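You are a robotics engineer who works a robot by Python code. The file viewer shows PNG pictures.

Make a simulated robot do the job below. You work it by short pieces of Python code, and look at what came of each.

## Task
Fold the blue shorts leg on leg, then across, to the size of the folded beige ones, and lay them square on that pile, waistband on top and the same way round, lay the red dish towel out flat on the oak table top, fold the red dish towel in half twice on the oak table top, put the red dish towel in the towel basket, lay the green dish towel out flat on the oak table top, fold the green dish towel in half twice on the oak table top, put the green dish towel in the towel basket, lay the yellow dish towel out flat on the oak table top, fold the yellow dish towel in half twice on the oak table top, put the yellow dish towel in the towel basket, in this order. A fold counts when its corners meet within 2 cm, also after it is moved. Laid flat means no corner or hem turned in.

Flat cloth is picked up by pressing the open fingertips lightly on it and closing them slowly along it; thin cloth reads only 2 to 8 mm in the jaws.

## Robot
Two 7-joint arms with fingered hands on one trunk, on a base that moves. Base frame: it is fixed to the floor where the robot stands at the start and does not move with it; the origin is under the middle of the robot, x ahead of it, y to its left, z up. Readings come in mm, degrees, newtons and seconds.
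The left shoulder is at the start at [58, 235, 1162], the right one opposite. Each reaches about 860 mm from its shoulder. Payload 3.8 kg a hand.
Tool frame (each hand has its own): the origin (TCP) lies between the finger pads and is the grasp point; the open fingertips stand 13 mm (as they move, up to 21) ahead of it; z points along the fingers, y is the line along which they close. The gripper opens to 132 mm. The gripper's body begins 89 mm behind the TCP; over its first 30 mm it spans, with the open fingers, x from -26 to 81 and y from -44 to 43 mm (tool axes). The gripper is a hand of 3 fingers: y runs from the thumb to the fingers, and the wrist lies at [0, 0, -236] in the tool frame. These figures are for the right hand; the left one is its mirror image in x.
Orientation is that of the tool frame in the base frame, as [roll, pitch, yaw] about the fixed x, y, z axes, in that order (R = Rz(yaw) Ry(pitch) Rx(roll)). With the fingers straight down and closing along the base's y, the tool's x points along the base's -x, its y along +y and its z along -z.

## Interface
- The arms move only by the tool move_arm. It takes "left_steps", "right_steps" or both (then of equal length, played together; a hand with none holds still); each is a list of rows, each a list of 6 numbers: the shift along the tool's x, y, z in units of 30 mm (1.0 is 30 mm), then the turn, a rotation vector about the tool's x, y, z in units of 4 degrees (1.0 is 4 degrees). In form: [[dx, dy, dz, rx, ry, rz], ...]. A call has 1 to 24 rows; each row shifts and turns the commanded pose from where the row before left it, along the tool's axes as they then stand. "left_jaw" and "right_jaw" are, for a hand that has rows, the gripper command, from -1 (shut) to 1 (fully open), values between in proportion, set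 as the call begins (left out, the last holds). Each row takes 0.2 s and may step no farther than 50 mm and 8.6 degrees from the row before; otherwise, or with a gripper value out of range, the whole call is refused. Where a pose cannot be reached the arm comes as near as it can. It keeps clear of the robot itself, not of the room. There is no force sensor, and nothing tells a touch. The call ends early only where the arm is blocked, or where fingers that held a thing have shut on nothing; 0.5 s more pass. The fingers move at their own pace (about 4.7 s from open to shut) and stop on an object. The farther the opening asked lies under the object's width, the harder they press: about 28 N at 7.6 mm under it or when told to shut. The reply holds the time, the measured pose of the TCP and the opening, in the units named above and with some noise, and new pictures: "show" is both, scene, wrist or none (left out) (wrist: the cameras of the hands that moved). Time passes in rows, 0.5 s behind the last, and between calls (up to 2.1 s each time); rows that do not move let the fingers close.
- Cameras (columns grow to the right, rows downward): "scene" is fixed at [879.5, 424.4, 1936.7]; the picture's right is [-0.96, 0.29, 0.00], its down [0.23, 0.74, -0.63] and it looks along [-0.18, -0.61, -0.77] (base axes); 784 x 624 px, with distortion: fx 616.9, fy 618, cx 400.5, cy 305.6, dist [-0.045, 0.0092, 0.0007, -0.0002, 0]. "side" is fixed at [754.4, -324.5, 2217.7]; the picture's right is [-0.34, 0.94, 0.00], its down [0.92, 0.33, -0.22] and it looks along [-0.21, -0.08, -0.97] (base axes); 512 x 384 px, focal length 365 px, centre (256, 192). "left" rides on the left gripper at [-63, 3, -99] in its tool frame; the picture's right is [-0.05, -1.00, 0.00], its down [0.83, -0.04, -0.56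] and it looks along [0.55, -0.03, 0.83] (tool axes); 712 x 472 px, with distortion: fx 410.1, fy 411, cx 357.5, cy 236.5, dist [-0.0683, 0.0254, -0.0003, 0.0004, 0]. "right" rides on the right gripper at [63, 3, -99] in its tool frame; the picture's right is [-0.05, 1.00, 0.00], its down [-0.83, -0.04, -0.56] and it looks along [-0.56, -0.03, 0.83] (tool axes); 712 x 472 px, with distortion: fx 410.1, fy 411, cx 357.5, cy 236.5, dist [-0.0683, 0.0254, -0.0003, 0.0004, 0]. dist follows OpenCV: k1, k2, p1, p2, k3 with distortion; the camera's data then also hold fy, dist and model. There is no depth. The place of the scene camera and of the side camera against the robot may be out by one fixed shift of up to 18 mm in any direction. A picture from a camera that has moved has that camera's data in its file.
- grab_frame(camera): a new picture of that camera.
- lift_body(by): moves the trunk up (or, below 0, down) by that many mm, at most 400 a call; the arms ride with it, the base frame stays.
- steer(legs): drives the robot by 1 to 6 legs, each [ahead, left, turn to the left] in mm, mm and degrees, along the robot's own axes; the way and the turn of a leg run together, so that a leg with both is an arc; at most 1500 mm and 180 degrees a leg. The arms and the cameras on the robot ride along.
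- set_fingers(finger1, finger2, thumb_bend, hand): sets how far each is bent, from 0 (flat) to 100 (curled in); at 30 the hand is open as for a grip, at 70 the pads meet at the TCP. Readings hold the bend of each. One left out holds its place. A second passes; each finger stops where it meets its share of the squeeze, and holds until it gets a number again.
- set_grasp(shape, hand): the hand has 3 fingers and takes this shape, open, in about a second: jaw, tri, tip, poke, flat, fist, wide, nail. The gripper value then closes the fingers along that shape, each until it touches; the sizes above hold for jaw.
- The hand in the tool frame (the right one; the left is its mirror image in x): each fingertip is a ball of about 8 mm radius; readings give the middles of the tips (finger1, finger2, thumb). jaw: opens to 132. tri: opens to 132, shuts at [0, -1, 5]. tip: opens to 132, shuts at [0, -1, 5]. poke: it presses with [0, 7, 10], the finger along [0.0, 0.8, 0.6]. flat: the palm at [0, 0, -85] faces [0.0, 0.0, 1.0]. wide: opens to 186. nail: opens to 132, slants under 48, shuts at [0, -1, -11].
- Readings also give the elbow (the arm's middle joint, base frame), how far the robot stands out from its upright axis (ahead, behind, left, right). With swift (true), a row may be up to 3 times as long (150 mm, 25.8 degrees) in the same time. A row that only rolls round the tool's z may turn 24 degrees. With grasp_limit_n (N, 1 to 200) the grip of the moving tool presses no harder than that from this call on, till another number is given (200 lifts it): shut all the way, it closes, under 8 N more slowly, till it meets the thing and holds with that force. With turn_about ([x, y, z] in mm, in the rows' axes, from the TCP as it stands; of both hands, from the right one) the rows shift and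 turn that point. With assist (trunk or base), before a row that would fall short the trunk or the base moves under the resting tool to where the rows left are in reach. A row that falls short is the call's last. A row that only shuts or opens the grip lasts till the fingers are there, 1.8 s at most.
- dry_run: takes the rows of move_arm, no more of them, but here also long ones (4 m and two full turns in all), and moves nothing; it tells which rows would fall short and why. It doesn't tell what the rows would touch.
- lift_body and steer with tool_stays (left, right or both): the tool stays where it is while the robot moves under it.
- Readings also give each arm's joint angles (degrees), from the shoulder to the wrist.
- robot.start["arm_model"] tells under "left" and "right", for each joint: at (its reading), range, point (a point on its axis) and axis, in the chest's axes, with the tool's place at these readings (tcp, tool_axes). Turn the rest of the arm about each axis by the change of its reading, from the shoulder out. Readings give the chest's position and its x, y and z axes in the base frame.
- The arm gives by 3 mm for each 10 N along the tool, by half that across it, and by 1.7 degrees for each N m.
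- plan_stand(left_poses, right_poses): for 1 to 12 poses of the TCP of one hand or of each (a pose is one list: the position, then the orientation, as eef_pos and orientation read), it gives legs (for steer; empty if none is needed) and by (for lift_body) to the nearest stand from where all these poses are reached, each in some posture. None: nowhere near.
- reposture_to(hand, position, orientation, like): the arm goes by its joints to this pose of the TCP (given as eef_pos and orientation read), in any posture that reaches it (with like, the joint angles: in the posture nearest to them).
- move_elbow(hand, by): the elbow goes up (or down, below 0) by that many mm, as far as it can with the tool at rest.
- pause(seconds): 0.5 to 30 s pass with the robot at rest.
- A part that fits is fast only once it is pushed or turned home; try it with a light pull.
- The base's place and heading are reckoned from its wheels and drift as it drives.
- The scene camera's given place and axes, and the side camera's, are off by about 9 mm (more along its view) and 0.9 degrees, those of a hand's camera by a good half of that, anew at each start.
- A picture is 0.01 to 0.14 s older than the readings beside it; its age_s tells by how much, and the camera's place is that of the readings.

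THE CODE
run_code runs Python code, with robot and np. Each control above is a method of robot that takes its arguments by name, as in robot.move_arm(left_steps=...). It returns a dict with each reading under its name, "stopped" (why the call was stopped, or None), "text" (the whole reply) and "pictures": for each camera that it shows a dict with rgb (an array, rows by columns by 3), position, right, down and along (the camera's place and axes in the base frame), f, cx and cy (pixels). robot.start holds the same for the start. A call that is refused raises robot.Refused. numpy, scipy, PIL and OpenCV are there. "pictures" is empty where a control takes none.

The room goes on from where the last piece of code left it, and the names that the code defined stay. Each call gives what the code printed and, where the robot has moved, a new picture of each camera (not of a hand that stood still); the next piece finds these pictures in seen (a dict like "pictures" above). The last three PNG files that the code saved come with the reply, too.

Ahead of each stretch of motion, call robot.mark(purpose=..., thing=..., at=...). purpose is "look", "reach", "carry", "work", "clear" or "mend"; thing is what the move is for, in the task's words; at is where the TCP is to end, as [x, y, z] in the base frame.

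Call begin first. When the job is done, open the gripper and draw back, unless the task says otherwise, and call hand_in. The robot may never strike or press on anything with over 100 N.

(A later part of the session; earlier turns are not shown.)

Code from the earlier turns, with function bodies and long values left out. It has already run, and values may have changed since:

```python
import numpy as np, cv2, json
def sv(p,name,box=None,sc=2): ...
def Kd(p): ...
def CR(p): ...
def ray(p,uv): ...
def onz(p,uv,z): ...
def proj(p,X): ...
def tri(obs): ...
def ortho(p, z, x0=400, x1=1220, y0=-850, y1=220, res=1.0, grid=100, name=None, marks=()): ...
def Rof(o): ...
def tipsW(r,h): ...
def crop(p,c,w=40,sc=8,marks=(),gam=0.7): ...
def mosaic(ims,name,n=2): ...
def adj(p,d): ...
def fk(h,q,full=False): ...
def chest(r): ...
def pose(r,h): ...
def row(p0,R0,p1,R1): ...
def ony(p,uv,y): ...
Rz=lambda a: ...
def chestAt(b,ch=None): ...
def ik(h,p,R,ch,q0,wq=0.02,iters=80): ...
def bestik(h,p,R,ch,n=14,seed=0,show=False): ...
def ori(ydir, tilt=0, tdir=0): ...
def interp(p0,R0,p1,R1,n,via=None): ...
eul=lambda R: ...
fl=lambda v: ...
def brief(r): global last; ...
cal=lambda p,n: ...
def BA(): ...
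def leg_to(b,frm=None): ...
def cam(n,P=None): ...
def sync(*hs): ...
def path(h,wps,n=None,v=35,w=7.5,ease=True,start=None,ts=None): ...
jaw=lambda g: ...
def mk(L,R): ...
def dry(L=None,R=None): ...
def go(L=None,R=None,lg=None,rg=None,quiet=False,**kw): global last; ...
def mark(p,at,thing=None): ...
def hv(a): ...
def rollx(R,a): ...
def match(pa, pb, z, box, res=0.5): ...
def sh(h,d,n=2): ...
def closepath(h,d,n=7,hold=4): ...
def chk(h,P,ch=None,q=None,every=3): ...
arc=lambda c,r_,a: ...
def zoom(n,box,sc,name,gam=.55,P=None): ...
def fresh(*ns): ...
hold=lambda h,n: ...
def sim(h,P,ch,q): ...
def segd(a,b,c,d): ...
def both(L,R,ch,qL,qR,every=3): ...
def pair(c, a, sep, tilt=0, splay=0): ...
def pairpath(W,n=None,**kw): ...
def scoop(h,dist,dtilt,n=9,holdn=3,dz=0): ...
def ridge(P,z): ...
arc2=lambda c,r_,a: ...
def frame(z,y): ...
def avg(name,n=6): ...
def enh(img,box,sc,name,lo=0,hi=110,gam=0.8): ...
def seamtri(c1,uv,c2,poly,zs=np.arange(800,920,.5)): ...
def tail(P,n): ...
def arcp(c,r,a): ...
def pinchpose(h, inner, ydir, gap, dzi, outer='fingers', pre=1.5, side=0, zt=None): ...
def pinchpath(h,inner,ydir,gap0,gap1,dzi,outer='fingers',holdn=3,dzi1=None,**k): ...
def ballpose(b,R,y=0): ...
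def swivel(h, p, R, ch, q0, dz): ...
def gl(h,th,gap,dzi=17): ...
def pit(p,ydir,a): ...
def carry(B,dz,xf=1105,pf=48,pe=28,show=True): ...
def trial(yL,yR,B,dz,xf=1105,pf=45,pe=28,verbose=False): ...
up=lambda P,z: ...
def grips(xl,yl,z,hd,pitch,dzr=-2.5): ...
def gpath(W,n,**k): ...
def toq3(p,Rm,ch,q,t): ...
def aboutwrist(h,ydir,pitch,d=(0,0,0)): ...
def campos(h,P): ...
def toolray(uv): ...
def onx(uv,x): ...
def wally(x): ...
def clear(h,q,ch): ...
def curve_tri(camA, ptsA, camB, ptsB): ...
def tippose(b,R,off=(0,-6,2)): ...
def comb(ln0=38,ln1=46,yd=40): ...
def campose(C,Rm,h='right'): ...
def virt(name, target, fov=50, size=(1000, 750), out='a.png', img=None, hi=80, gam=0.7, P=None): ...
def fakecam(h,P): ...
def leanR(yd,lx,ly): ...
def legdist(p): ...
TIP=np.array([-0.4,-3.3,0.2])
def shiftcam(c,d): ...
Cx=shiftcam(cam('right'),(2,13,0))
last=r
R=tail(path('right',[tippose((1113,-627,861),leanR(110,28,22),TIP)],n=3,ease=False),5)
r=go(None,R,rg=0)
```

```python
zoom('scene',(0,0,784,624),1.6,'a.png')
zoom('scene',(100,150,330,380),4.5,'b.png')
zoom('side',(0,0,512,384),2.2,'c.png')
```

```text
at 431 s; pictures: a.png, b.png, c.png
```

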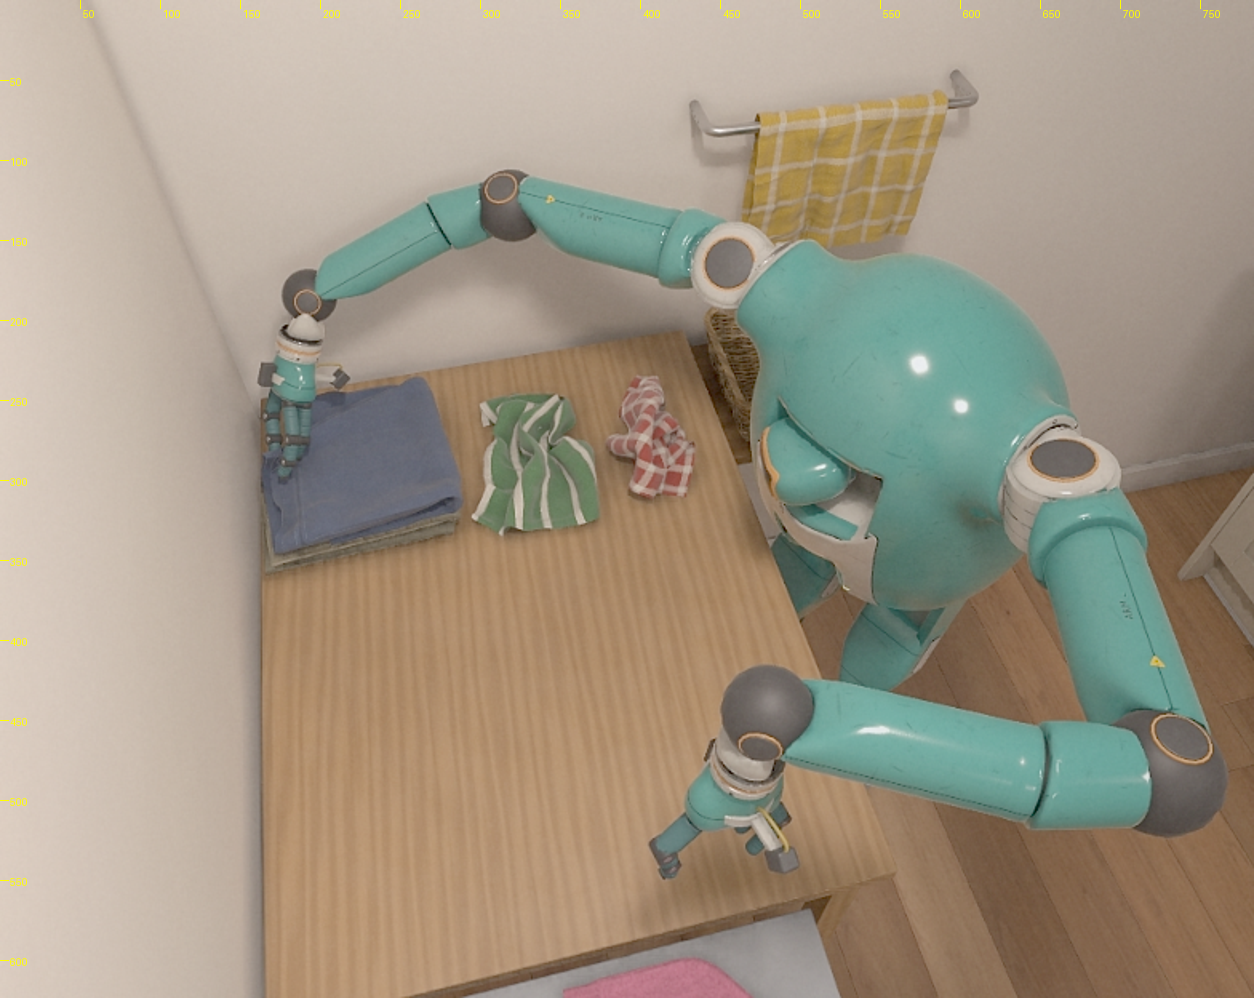

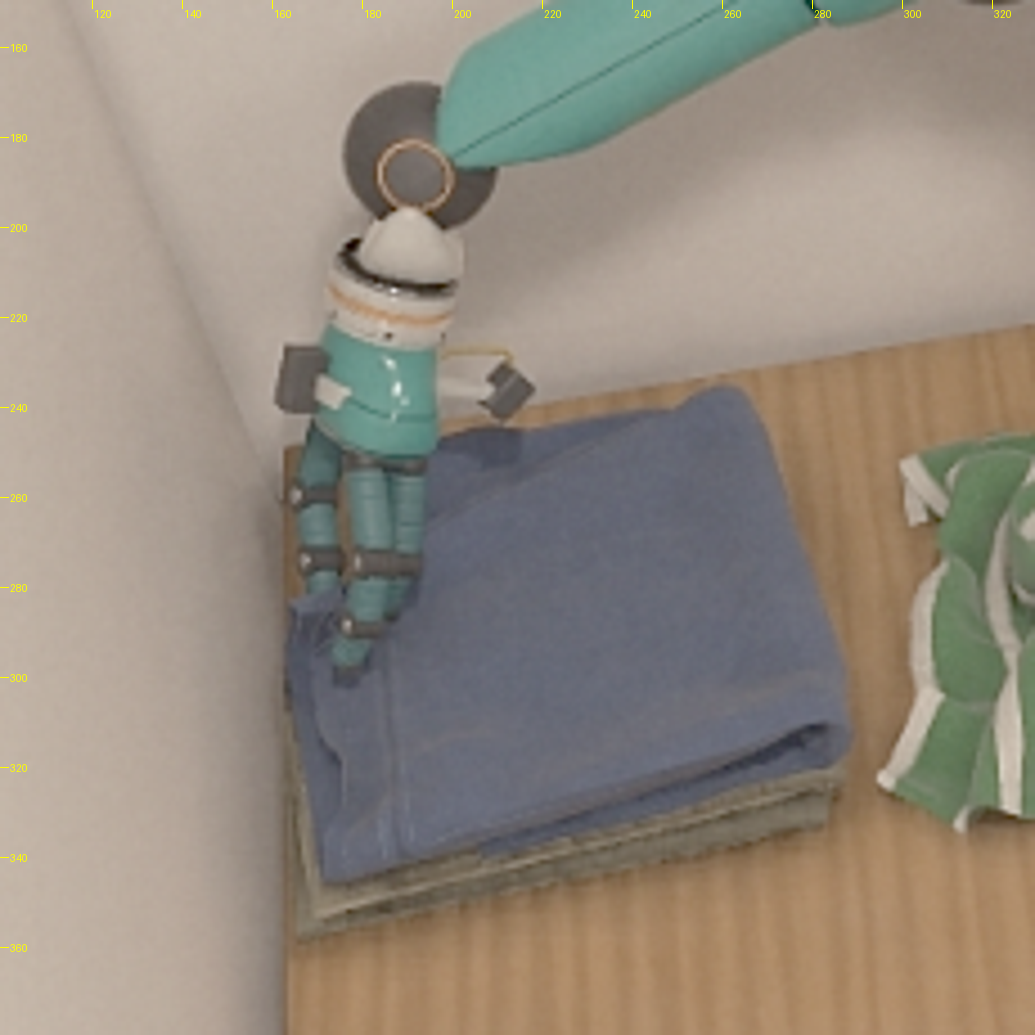

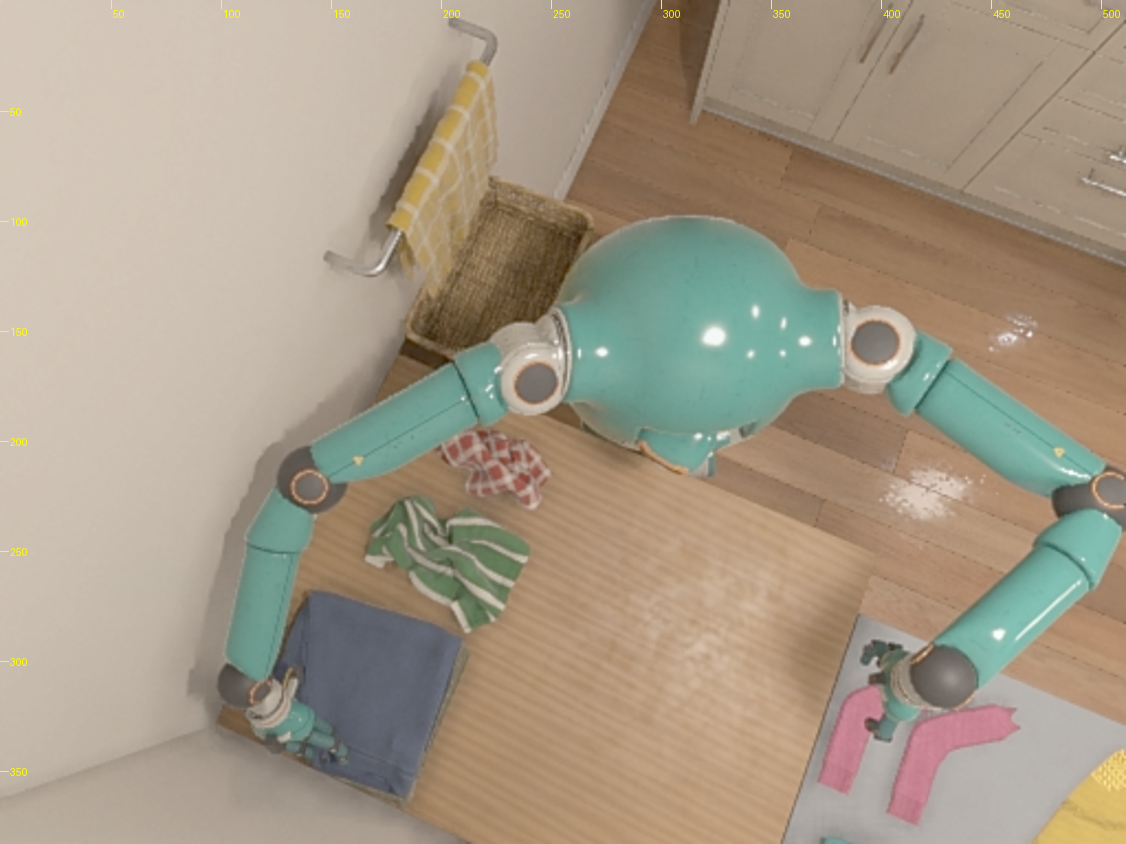

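```python
mark('work',(1111,-625,862))
r=robot.set_fingers(finger2=68,hand='right'); last=r
print(r['right_fingertips'],r['right_bend'],r['right_eef_pos'],r['stopped'])
fresh('right','scene')
zoom('right',(150,50,600,350),2.4,'a.png')
zoom('scene',(140,240,240,340),9,'b.png')
```

```text
[[12.0, 16.7, 6.5], [-11.2, 16.8, 6.6], [0.5, -4.0, 5.7]] [64.0, 64.0, 70.0] [1111.1, -624.7, 861.7] None
at 433 s; pictures: scene, right, side, a.png, b.png
```

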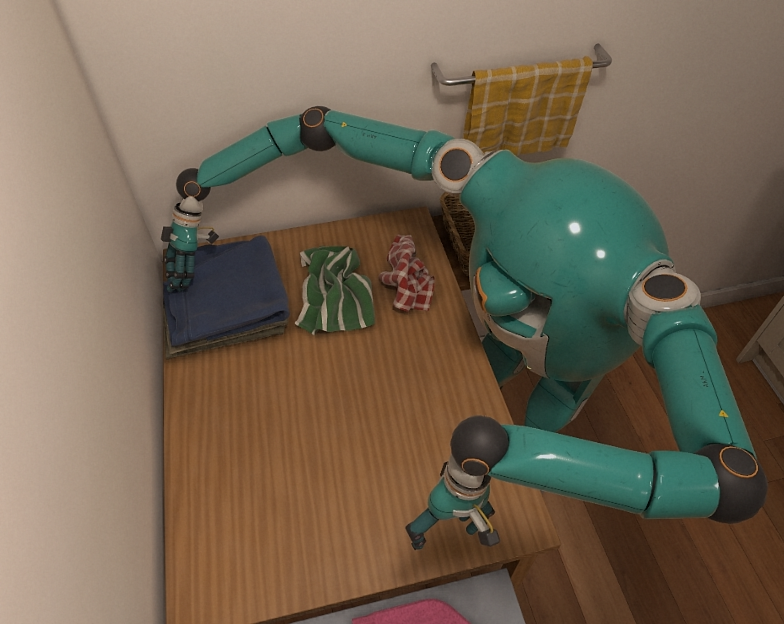

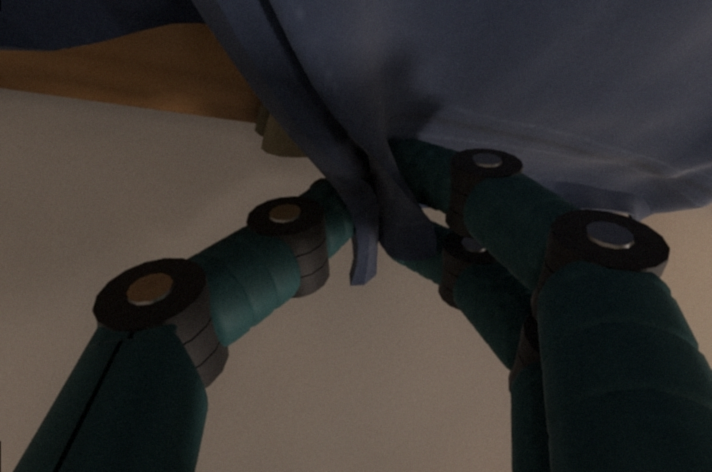

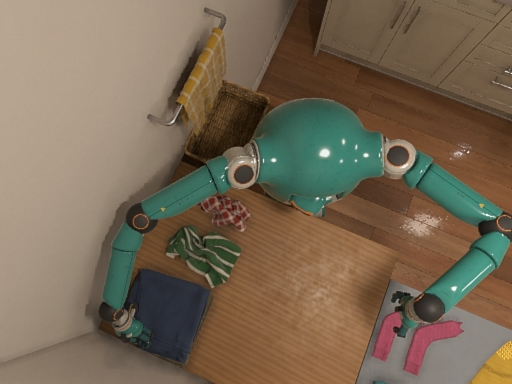

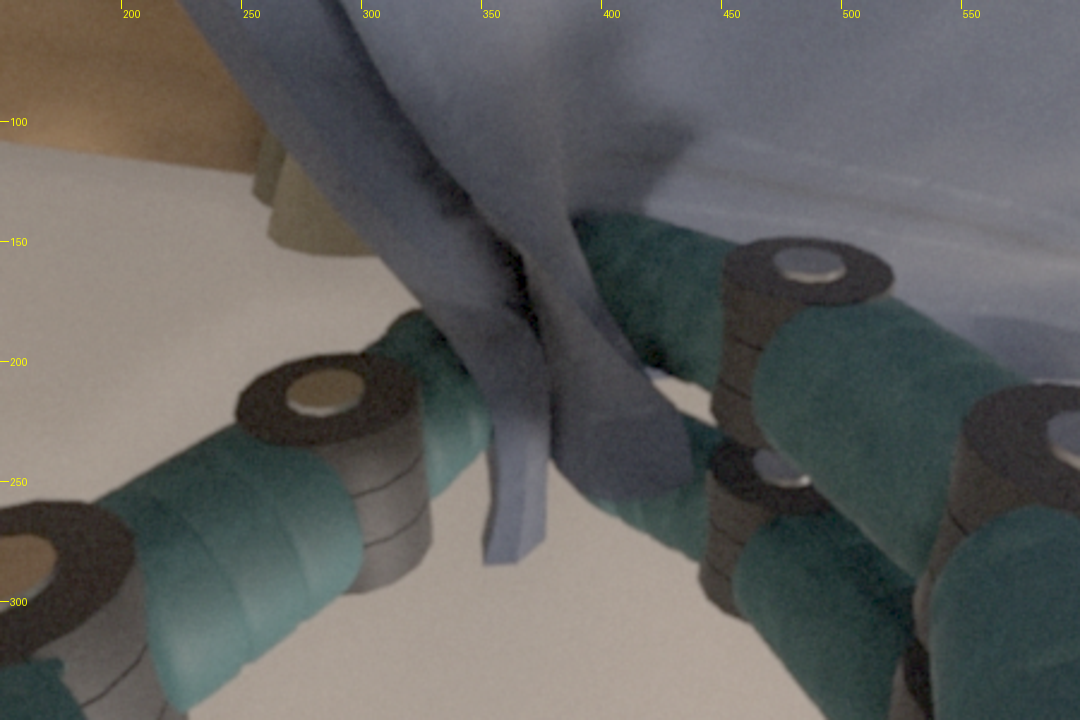

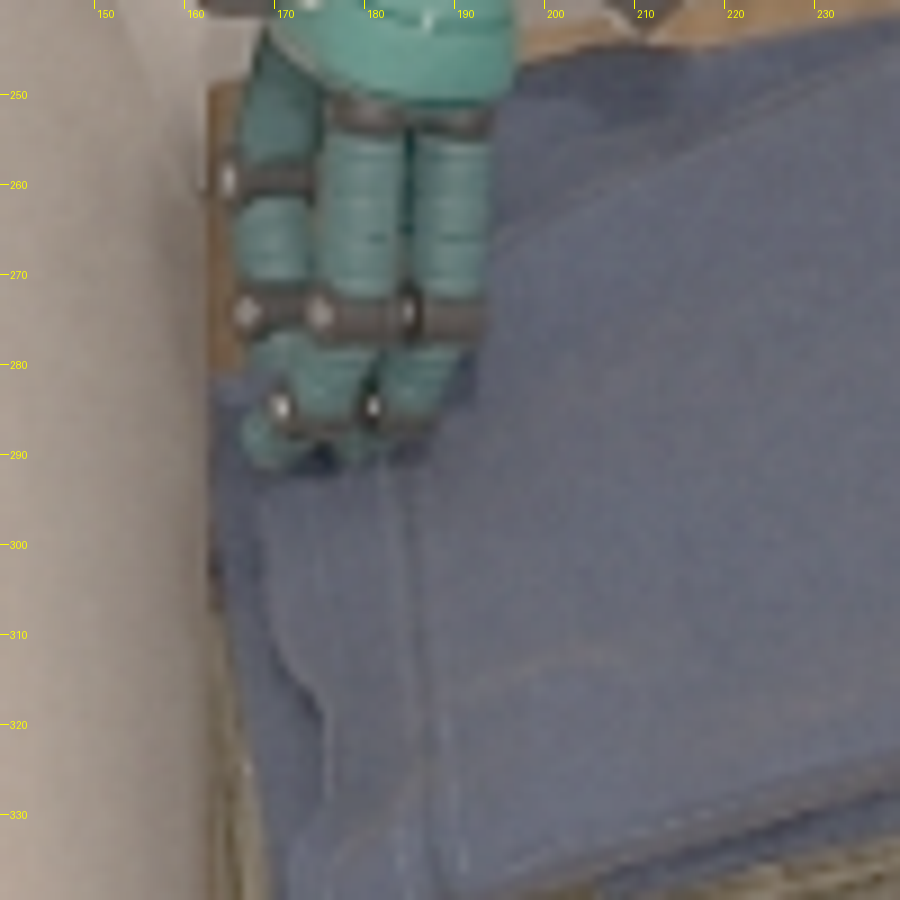

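```python
R0=leanR(110,28,22)
print(tipsW(last,'right'))
print(np.round(R0,2))
P=path('right',[((1113,-631,849),R0)],n=3)
ch=chest(last); q=np.array(last['right_joint angles'])
s=sim('right',P,ch,q); print([ (round(a[0],1),np.round(clear('right',a[1],ch))) for a in s])
mark('work',(1113,-631,849))
r=go(None,P)
r=robot.set_fingers(thumb_bend=56,hand='right'); last=r
print(r['right_fingertips'],r['right_bend'],r['right_eef_pos'],r['stopped'])
print(tipsW(last,'right'))
fresh('right','scene')
zoom('right',(150,50,600,350),2.4,'a.png')
zoom('scene',(140,240,240,340),9,'b.png')
```

```text
[[1097.9 -610.3  852.6]
 [1116.7 -604.5  864.9]
 [1114.7 -626.6  856. ]]
[[-0.8 -0.4  0.4]
 [-0.2  0.9  0.3]
 [-0.5  0.2 -0.8]]
[(0.1, array([153,  50,  58])), (0.1, array([153,  51,  56])), (0.1, array([154,  53,  53]))]
t 433.9 stopped None base [341.0, -276.8, 22.6] chest [352.2, -271.1, 1149.0] trunk [-444.0, 38.0]
  left [731.9, 137.8, 999.9] [-170.3, 2.6, -81.9] gap 69.4 q [103.  72. -74. 104. -87.  85.  40.] el [ 427.  256. 1224.]
  right [1112.7, -631.6, 849.4] [168.9, 32.0, -163.1] gap 9.0 q [  64.   84.  -70.   51.  135.  -45. -123.] el [ 725. -691. 1138.]
  err right [-0.3 -0.6  0.4] [-0.1  0.   0.1] gap 9.0 tipz [840.4 852.6 843.7]
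[[12.0, 13.4, 4.6], [-12.5, 11.7, 5.5], [0.5, -32.8, 4.5]] [67.0, 68.0, 56.0] [1113.0, -631.8, 849.4] None
[[1100.2 -621.   841.4]
 [1121.1 -616.2  853.3]
 [1127.1 -660.3  840.1]]
at 435 s; pictures: scene, right, side, a.png, b.png
```

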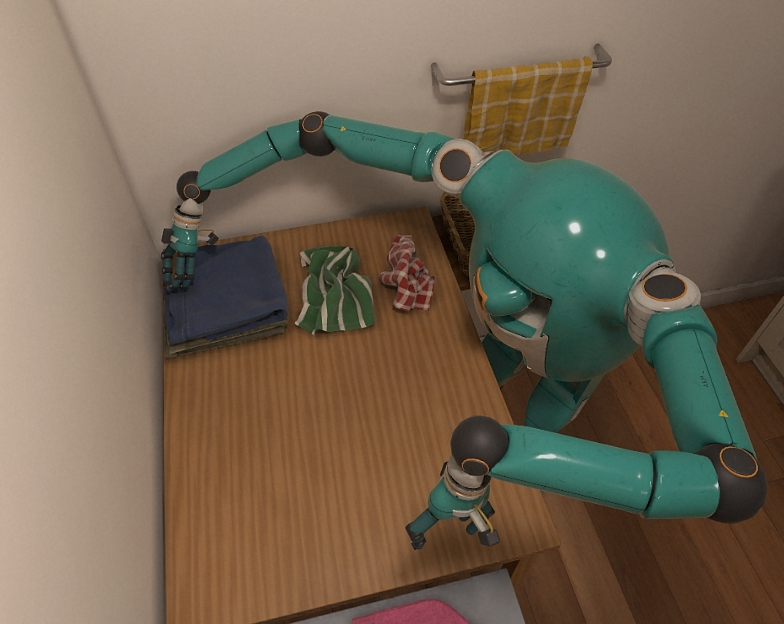

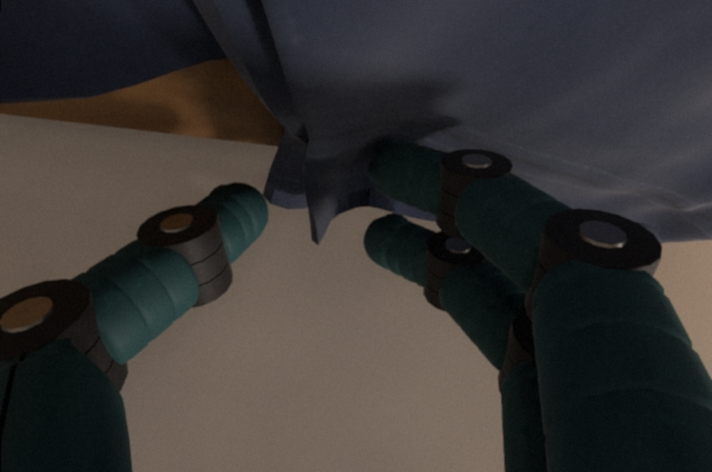

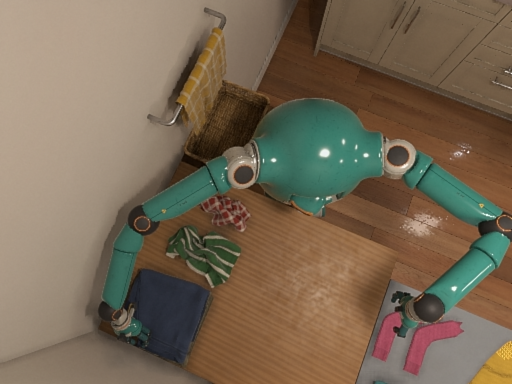

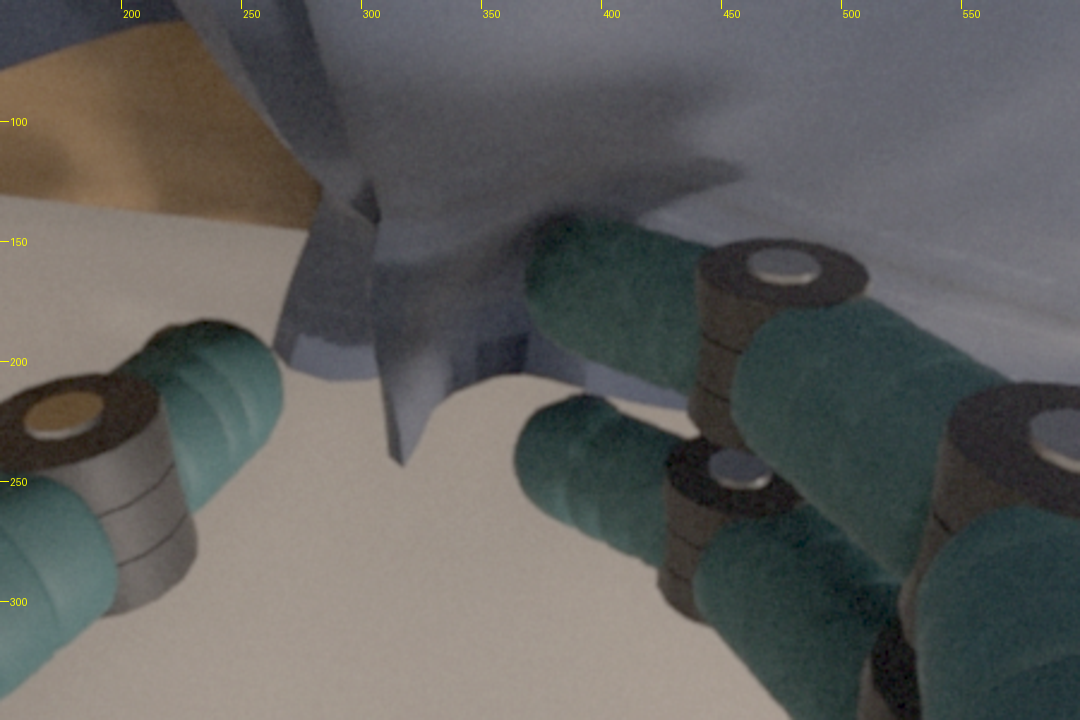

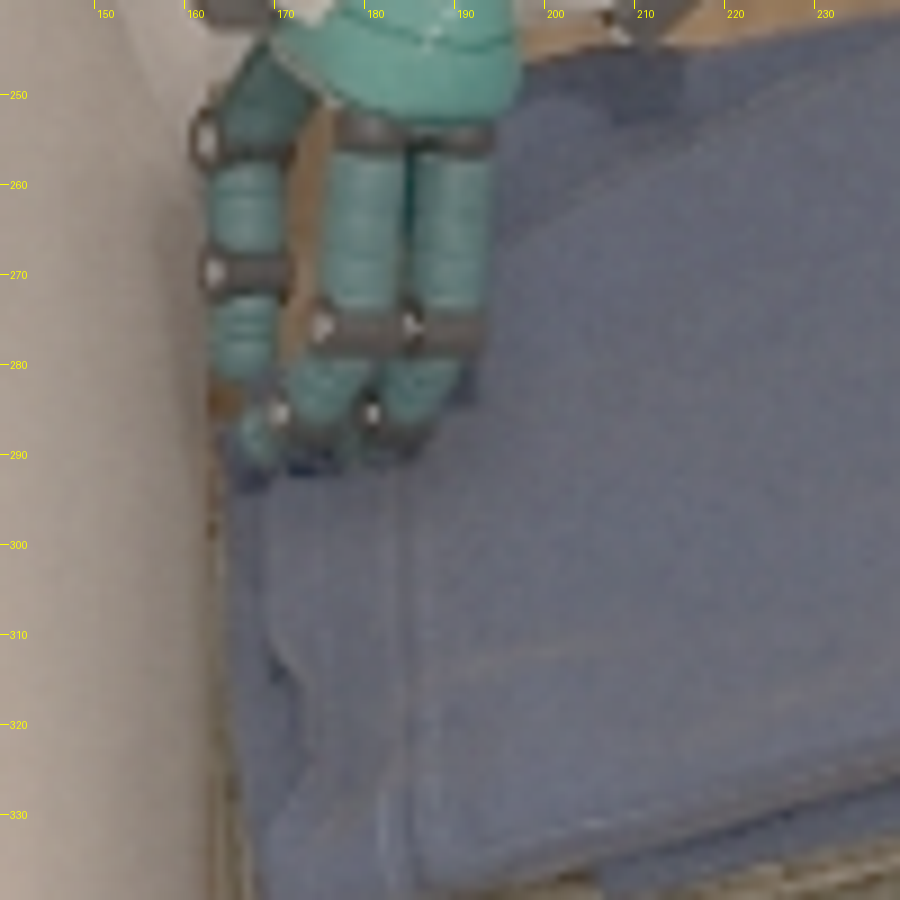

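```python
cA=dict(cam('right')); imgA=avg('right',3)
Rk=leanR(115,21,24)
pk=tippose((1102,-664,893),Rk,(-0.4,-3.3,0.2))
print(pk)
P=path('right',[((1108,-640,868),leanR(112,26,23)),(pk[0] if isinstance(pk,tuple) else pk,Rk)],n=5)
ch=chest(last); q=np.array(last['right_joint angles'])
s=sim('right',P,ch,q); print([ (round(a[0],1),np.round(clear('right',a[1],ch))) for a in s])
```

```text
(array([1100.1, -661.4,  893.7]), array([[-0.8, -0.5,  0.3],
       [-0.3,  0.9,  0.4],
       [-0.5,  0.2, -0.9]]))
[(0.2, array([154,  52,  49])), (0.1, array([153,  52,  40])), (0.1, array([155,  56,  30])), (0.1, array([158,  62,  19])), (0.1, array([160,  67,  12]))]
at 435 s; pictures: none, as the robot has not moved
```

```python
P=path('right',[((1109,-639,868),leanR(112,26,22)),((1101,-652,893),leanR(114,23,22))],n=5)
s=sim('right',P,ch,q); print([ (round(a[0],1),np.round(clear('right',a[1],ch))) for a in s])
mark('clear',(1101,-652,893))
r=go(None,P)
fresh('right','scene')
imgB=avg('right',3); cB=dict(cam('right'))
enh(imgB,(250,60,550,260),3.6,'a.png',10,120,0.8)
enh(imgA,(200,100,500,300),3.6,'c.png',10,120,0.8)
enh(avg('scene',4),(145,260,205,320),15,'b.png',10,130,0.8)
```

```text
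[(0.1, array([154,  52,  51])), (0.1, array([154,  52,  45])), (0.1, array([153,  52,  39])), (0.1, array([153,  52,  33])), (0.1, array([153,  52,  30]))]
t 436.5 stopped None base [341.0, -276.8, 22.6] chest [353.3, -270.9, 1147.9] trunk [-444.0, 38.0]
  left [732.0, 137.7, 1000.3] [-170.3, 2.7, -81.9] gap 69.4 q [103.  73. -74. 104. -87.  85.  40.] el [ 427.  256. 1223.]
  right [1100.5, -652.5, 892.9] [168.7, 28.4, -158.7] gap 32.0 q [  70.   87.  -73.   46.  135.  -58. -128.] el [ 726. -690. 1158.]
  err right [-0.5 -0.5 -0.1] [0.1 0.1 0.2] gap 32.0 tipz [885.5 896.1 883.1]
at 436 s; pictures: scene, right, side, a.png, c.png, b.png
```

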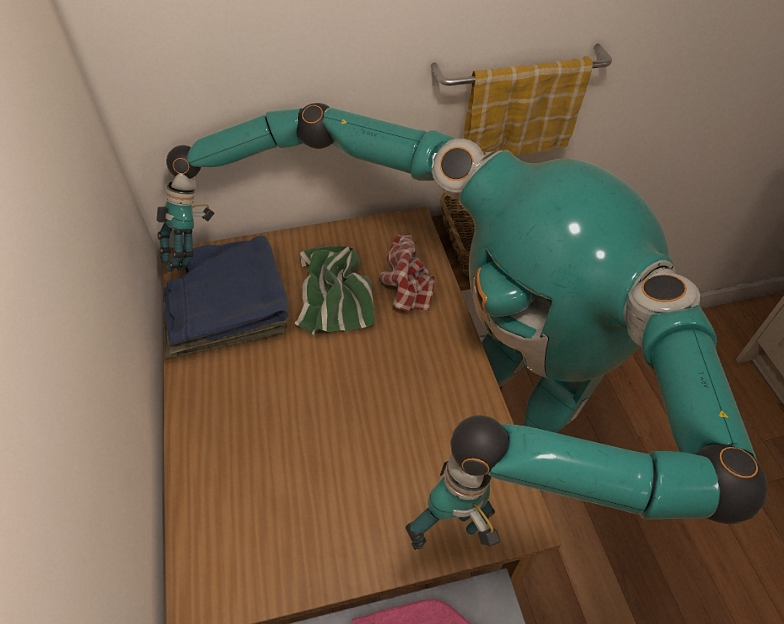

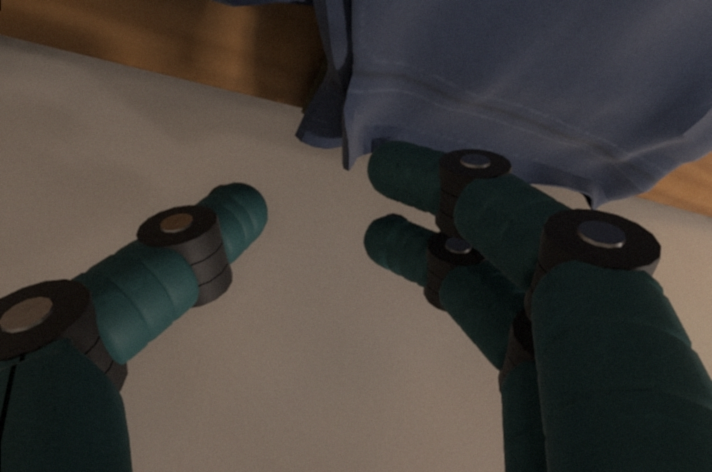

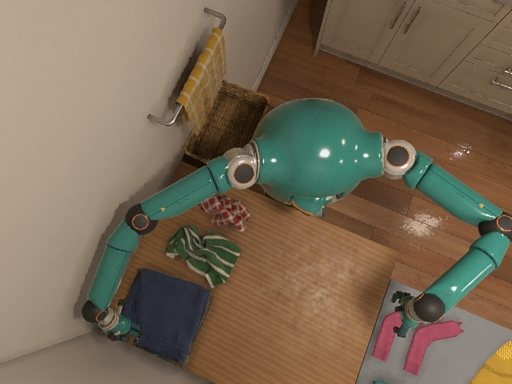

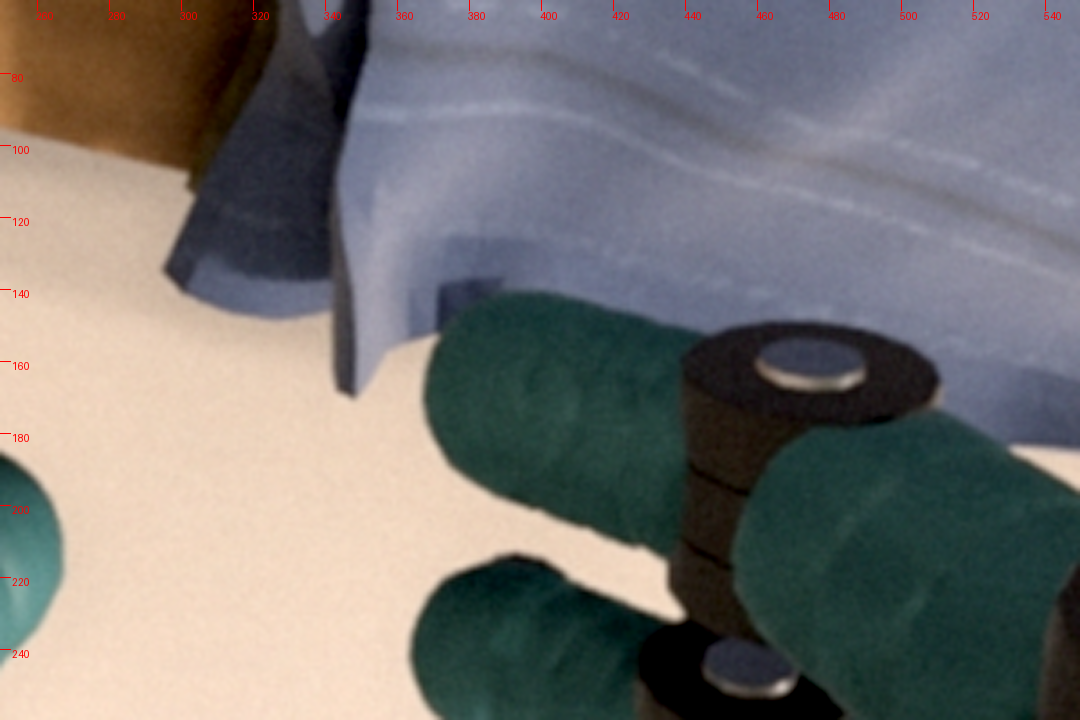

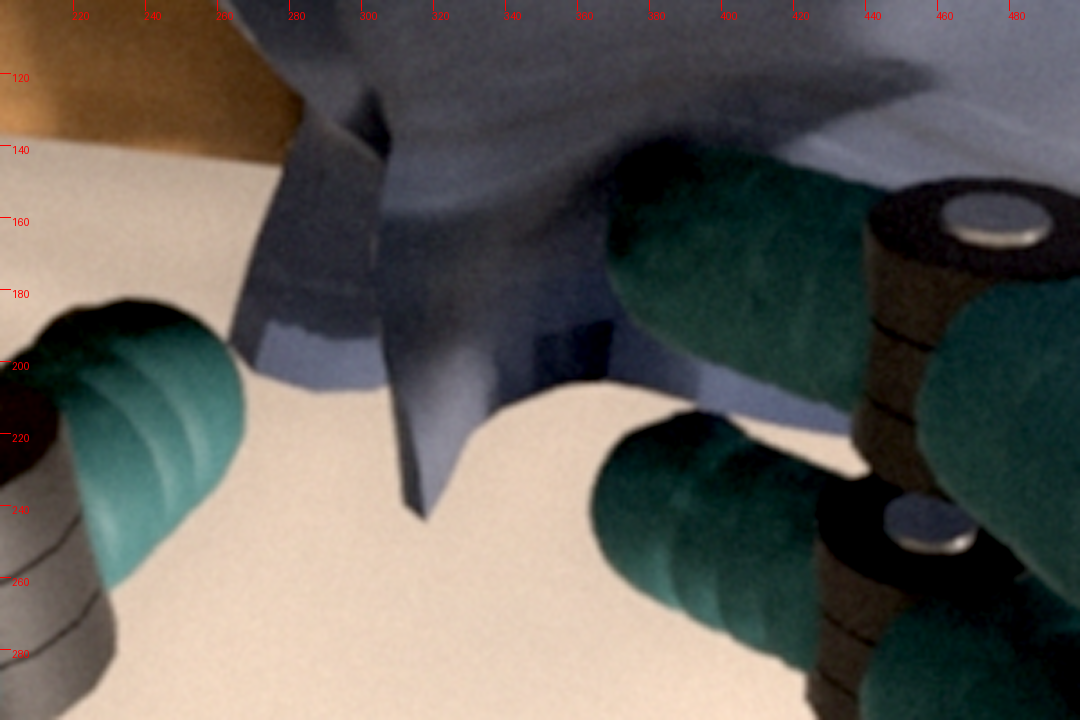

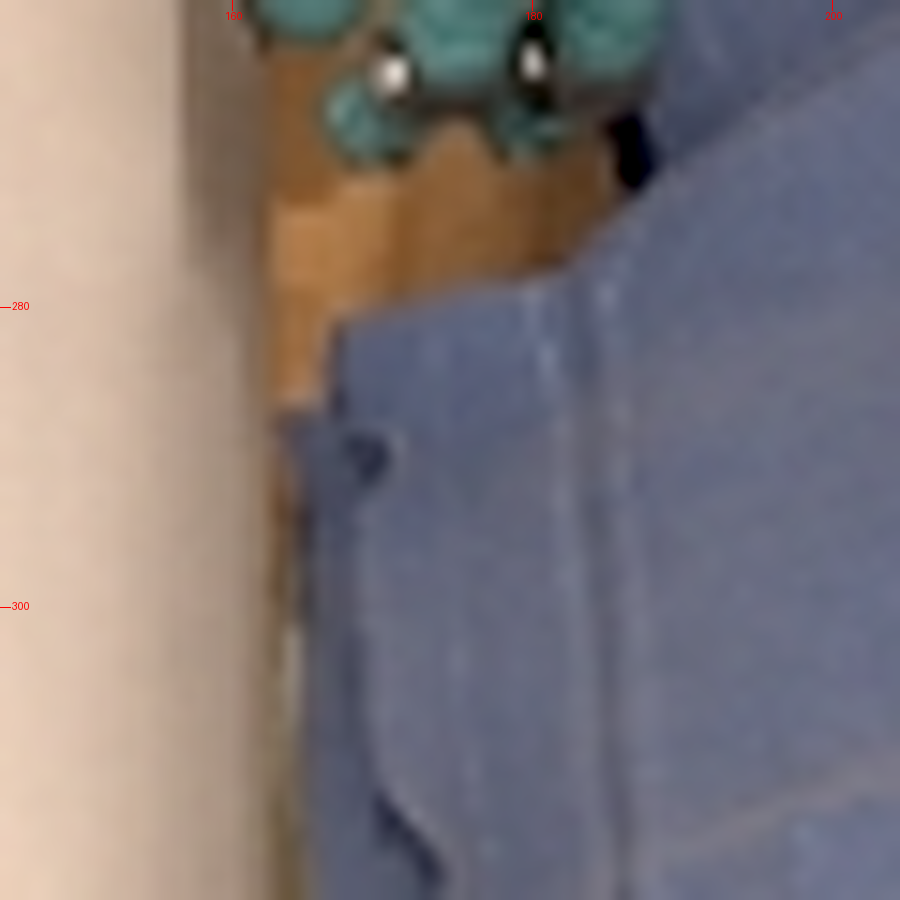

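```python
cs=cam('scene')
for nm,uvB,uvA,uvS in (('W1',(345.5,169),(315,242),(166.8,281.2)),('W2',(298,137.5),(267,199),(163.2,287.3))):
    print(nm,tri([(shiftcam(cB,(2,13,0)),uvB),(cs,uvS)]),tri([(cB,uvB),(cA,uvA)]))
```

```text
W1 (array([1125.4, -622.9,  854.5]), [0.3821098157451082, 0.38210981574515]) (array([1129.2, -634.5,  849.1]), [1.8674043583999227, 1.8674043583994517])
W2 (array([1141.2, -633.5,  826.4]), [0.5752581176858391, 0.5752581176859253]) (array([1138.3, -647.4,  827.9]), [0.17841981798697404, 0.17841981798732662])
at 436 s; pictures: none, as the robot has not moved
```

```python
for z in (802,810,820): print(z,onz(cB,(301,111),z),onz(cB,(327,70),z))
print('side edge W1',tri([(cB,(345,100)),(cA,(305,160))]))
print('stitch at side edge',tri([(shiftcam(cB,(2,13,0)),(348,90)),(cs,(179.8,278.3))]))
enh(imgB,(200,0,440,180),4.5,'a.png',5,90,0.7)
virt('right',(1115,-635,830),50,img=imgB,out='b.png')
enh(avg('side',6),(90,295,150,355),15,'c.png',10,130,0.8)
```

```text
802 [1146.9 -640.1  802. ] [1121.1 -636.3  802. ]
810 [1139.7 -643.3  810. ] [1115.3 -639.7  810. ]
820 [1130.7 -647.3  820. ] [1108.1 -644.   820. ]
side edge W1 (array([1106.3, -641.7,  836. ]), [1.843787940838433, 1.8437879408383946])
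stitch at side edge (array([1097.3, -632.3,  845.4]), [0.07092151227306372, 0.07092151227292706])
at 436 s; pictures: a.png, b.png, c.png
```

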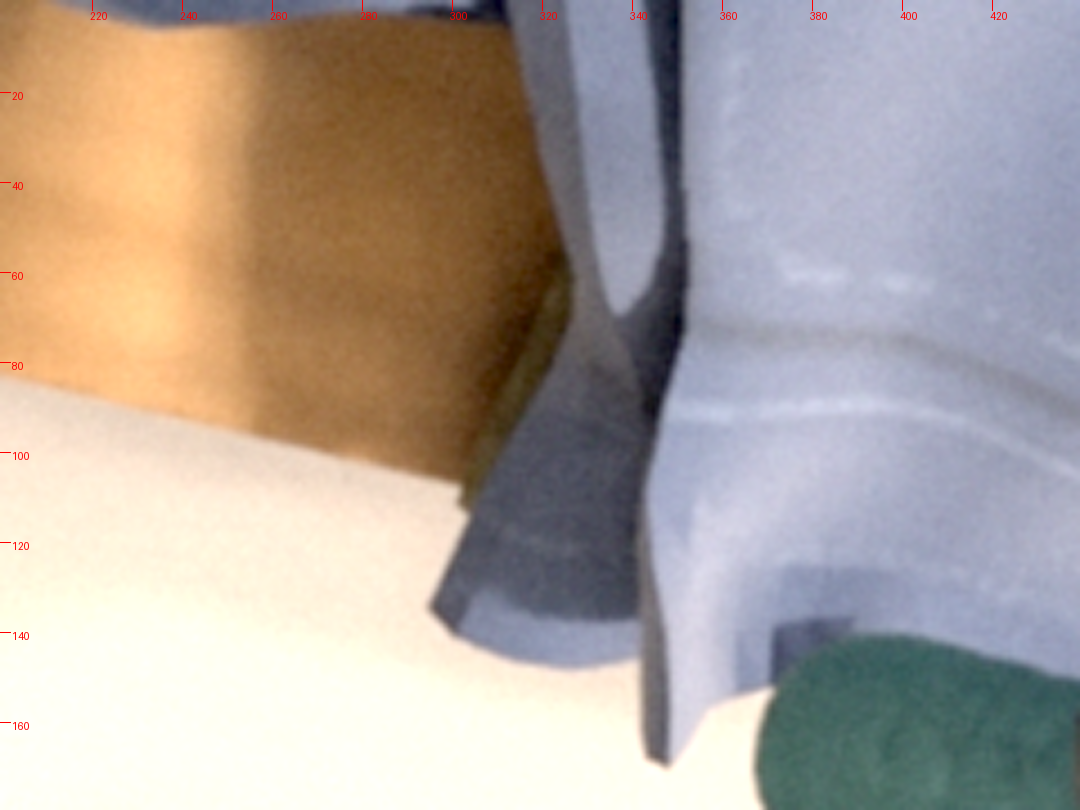

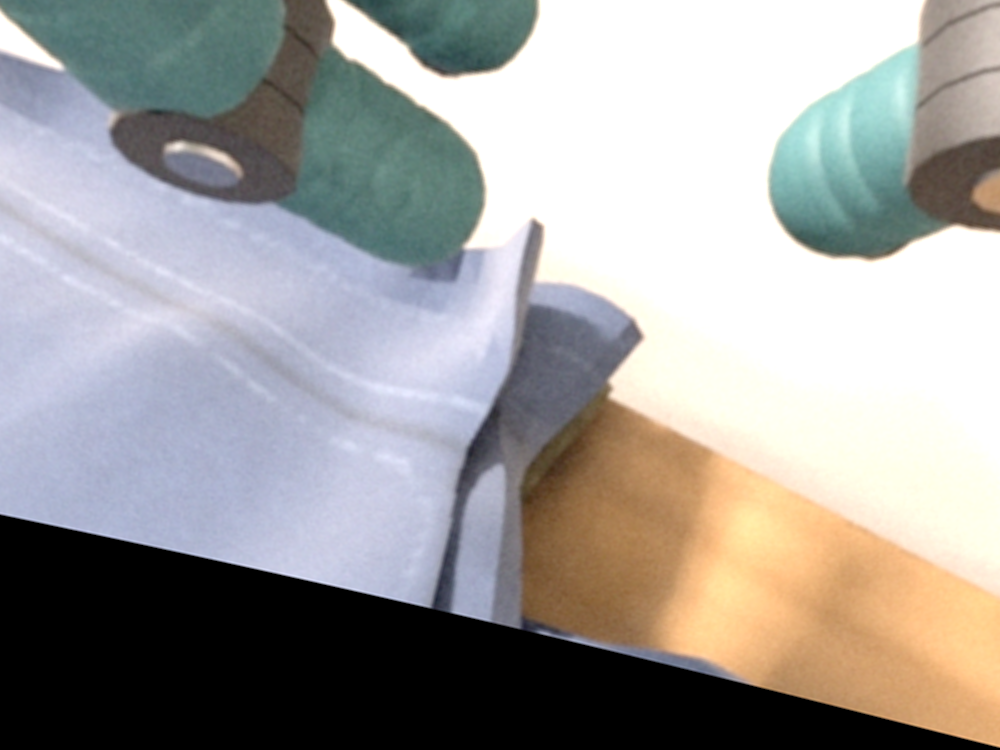

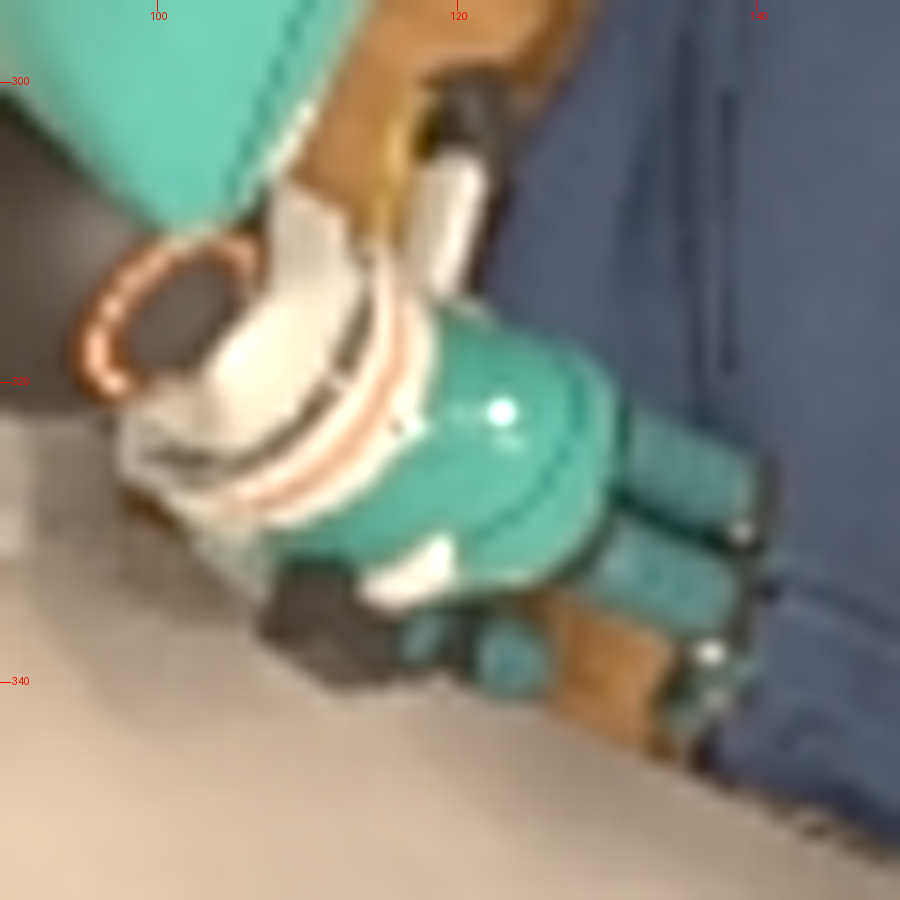

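```python
mark('mend',(1124,-632,838))
r=robot.set_fingers(finger1=0,finger2=0,thumb_bend=72,hand='right'); last=r
print(r['right_fingertips'],r['right_bend'])
Rp=leanR(108,27,20); TIP=(-0.4,-3.3,0.2)
W=[tippose(b,Rp,TIP) for b in [(1114,-620,888),(1118,-602,874),(1120,-602,860),(1122,-616,849),(1124,-631,838)]]
P=path('right',W,n=10)
ch=chest(last); q=np.array(last['right_joint angles'])
s=sim('right',P,ch,q); print([ (round(a[0],1),np.round(clear('right',a[1],ch))) for a in s])
```

```text
[[11.8, 81.7, 0.3], [-11.7, 80.0, 0.6], [0.1, -5.6, 1.4]] [23.0, 25.0, 72.0]
[(0.1, array([153,  52,  37])), (0.1, array([153,  50,  52])), (0.1, array([152,  49,  67])), (0.1, array([153,  51,  80])), (0.1, array([155,  55,  91])), (0.1, array([157,  58,  92])), (0.1, array([159,  61,  90])), (0.1, array([160,  63,  78])), (0.1, array([162,  66,  68])), (0.1, array([163,  67,  63]))]
at 438 s; pictures: scene, right, side
```

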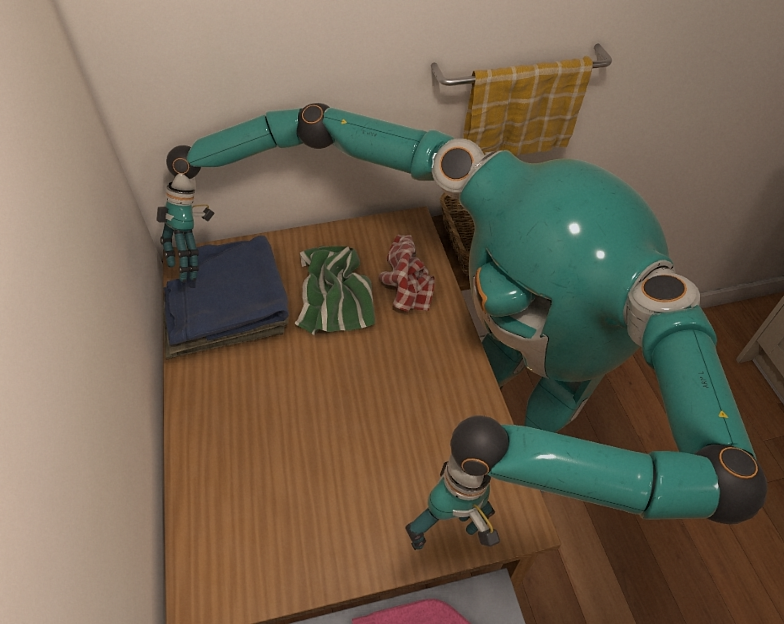

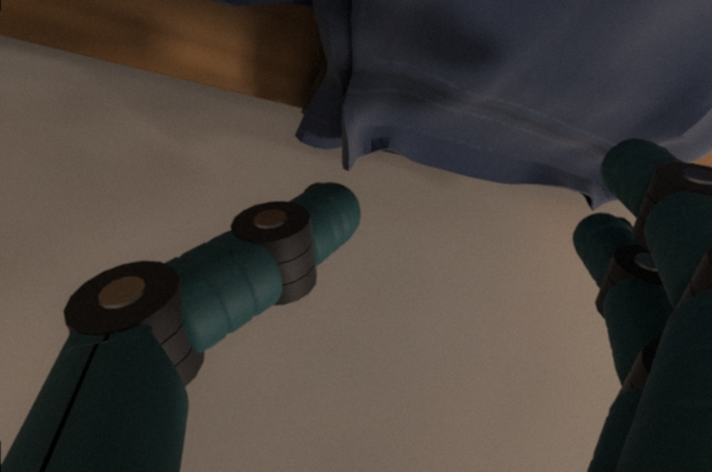

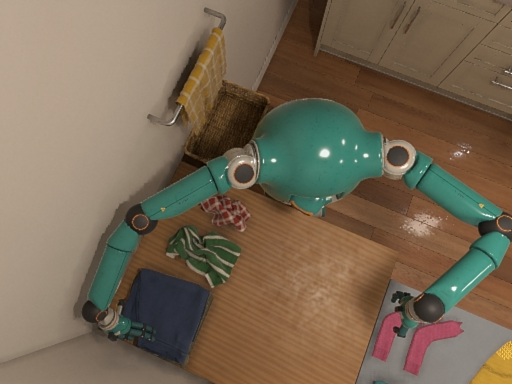

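```python
r=go(None,P)
print(r['right_fingertips'],r['right_bend']); print(tipsW(last,'right'))
fresh('right','scene')
imgC=avg('right',3); cC=dict(cam('right'))
enh(imgC,(180,80,480,300),3.6,'a.png',5,110,0.75)
enh(avg('scene',4),(145,260,205,320),15,'b.png',10,130,0.8)
```

```text
t 440.3 stopped None base [341.0, -276.8, 22.6] chest [353.3, -270.8, 1147.9] trunk [-444.0, 38.0]
  left [731.9, 137.8, 1000.0] [-170.3, 2.6, -81.9] gap 69.4 q [103.  73. -74. 104. -87.  85.  40.] el [ 427.  256. 1223.]
  right [1122.1, -628.7, 839.0] [169.3, 30.5, -165.1] gap 92.0 q [  66.   82.  -72.   47.  132.  -46. -120.] el [ 735. -678. 1129.]
  err right [-0.3 -0.6  0.5] [ 0.  -0.1 -0.2] gap 92.0 tipz [860.4 873.3 839.5]
[[12.2, 104.3, -12.9], [-12.6, 104.3, -13.3], [0.2, -1.7, -1.0]] [0.0, 0.0, 73.0]
[[1070.5 -538.9  860.4]
 [1091.  -533.5  873.3]
 [1122.1 -630.6  839.5]]
at 440 s; pictures: scene, right, side, a.png, b.png
```

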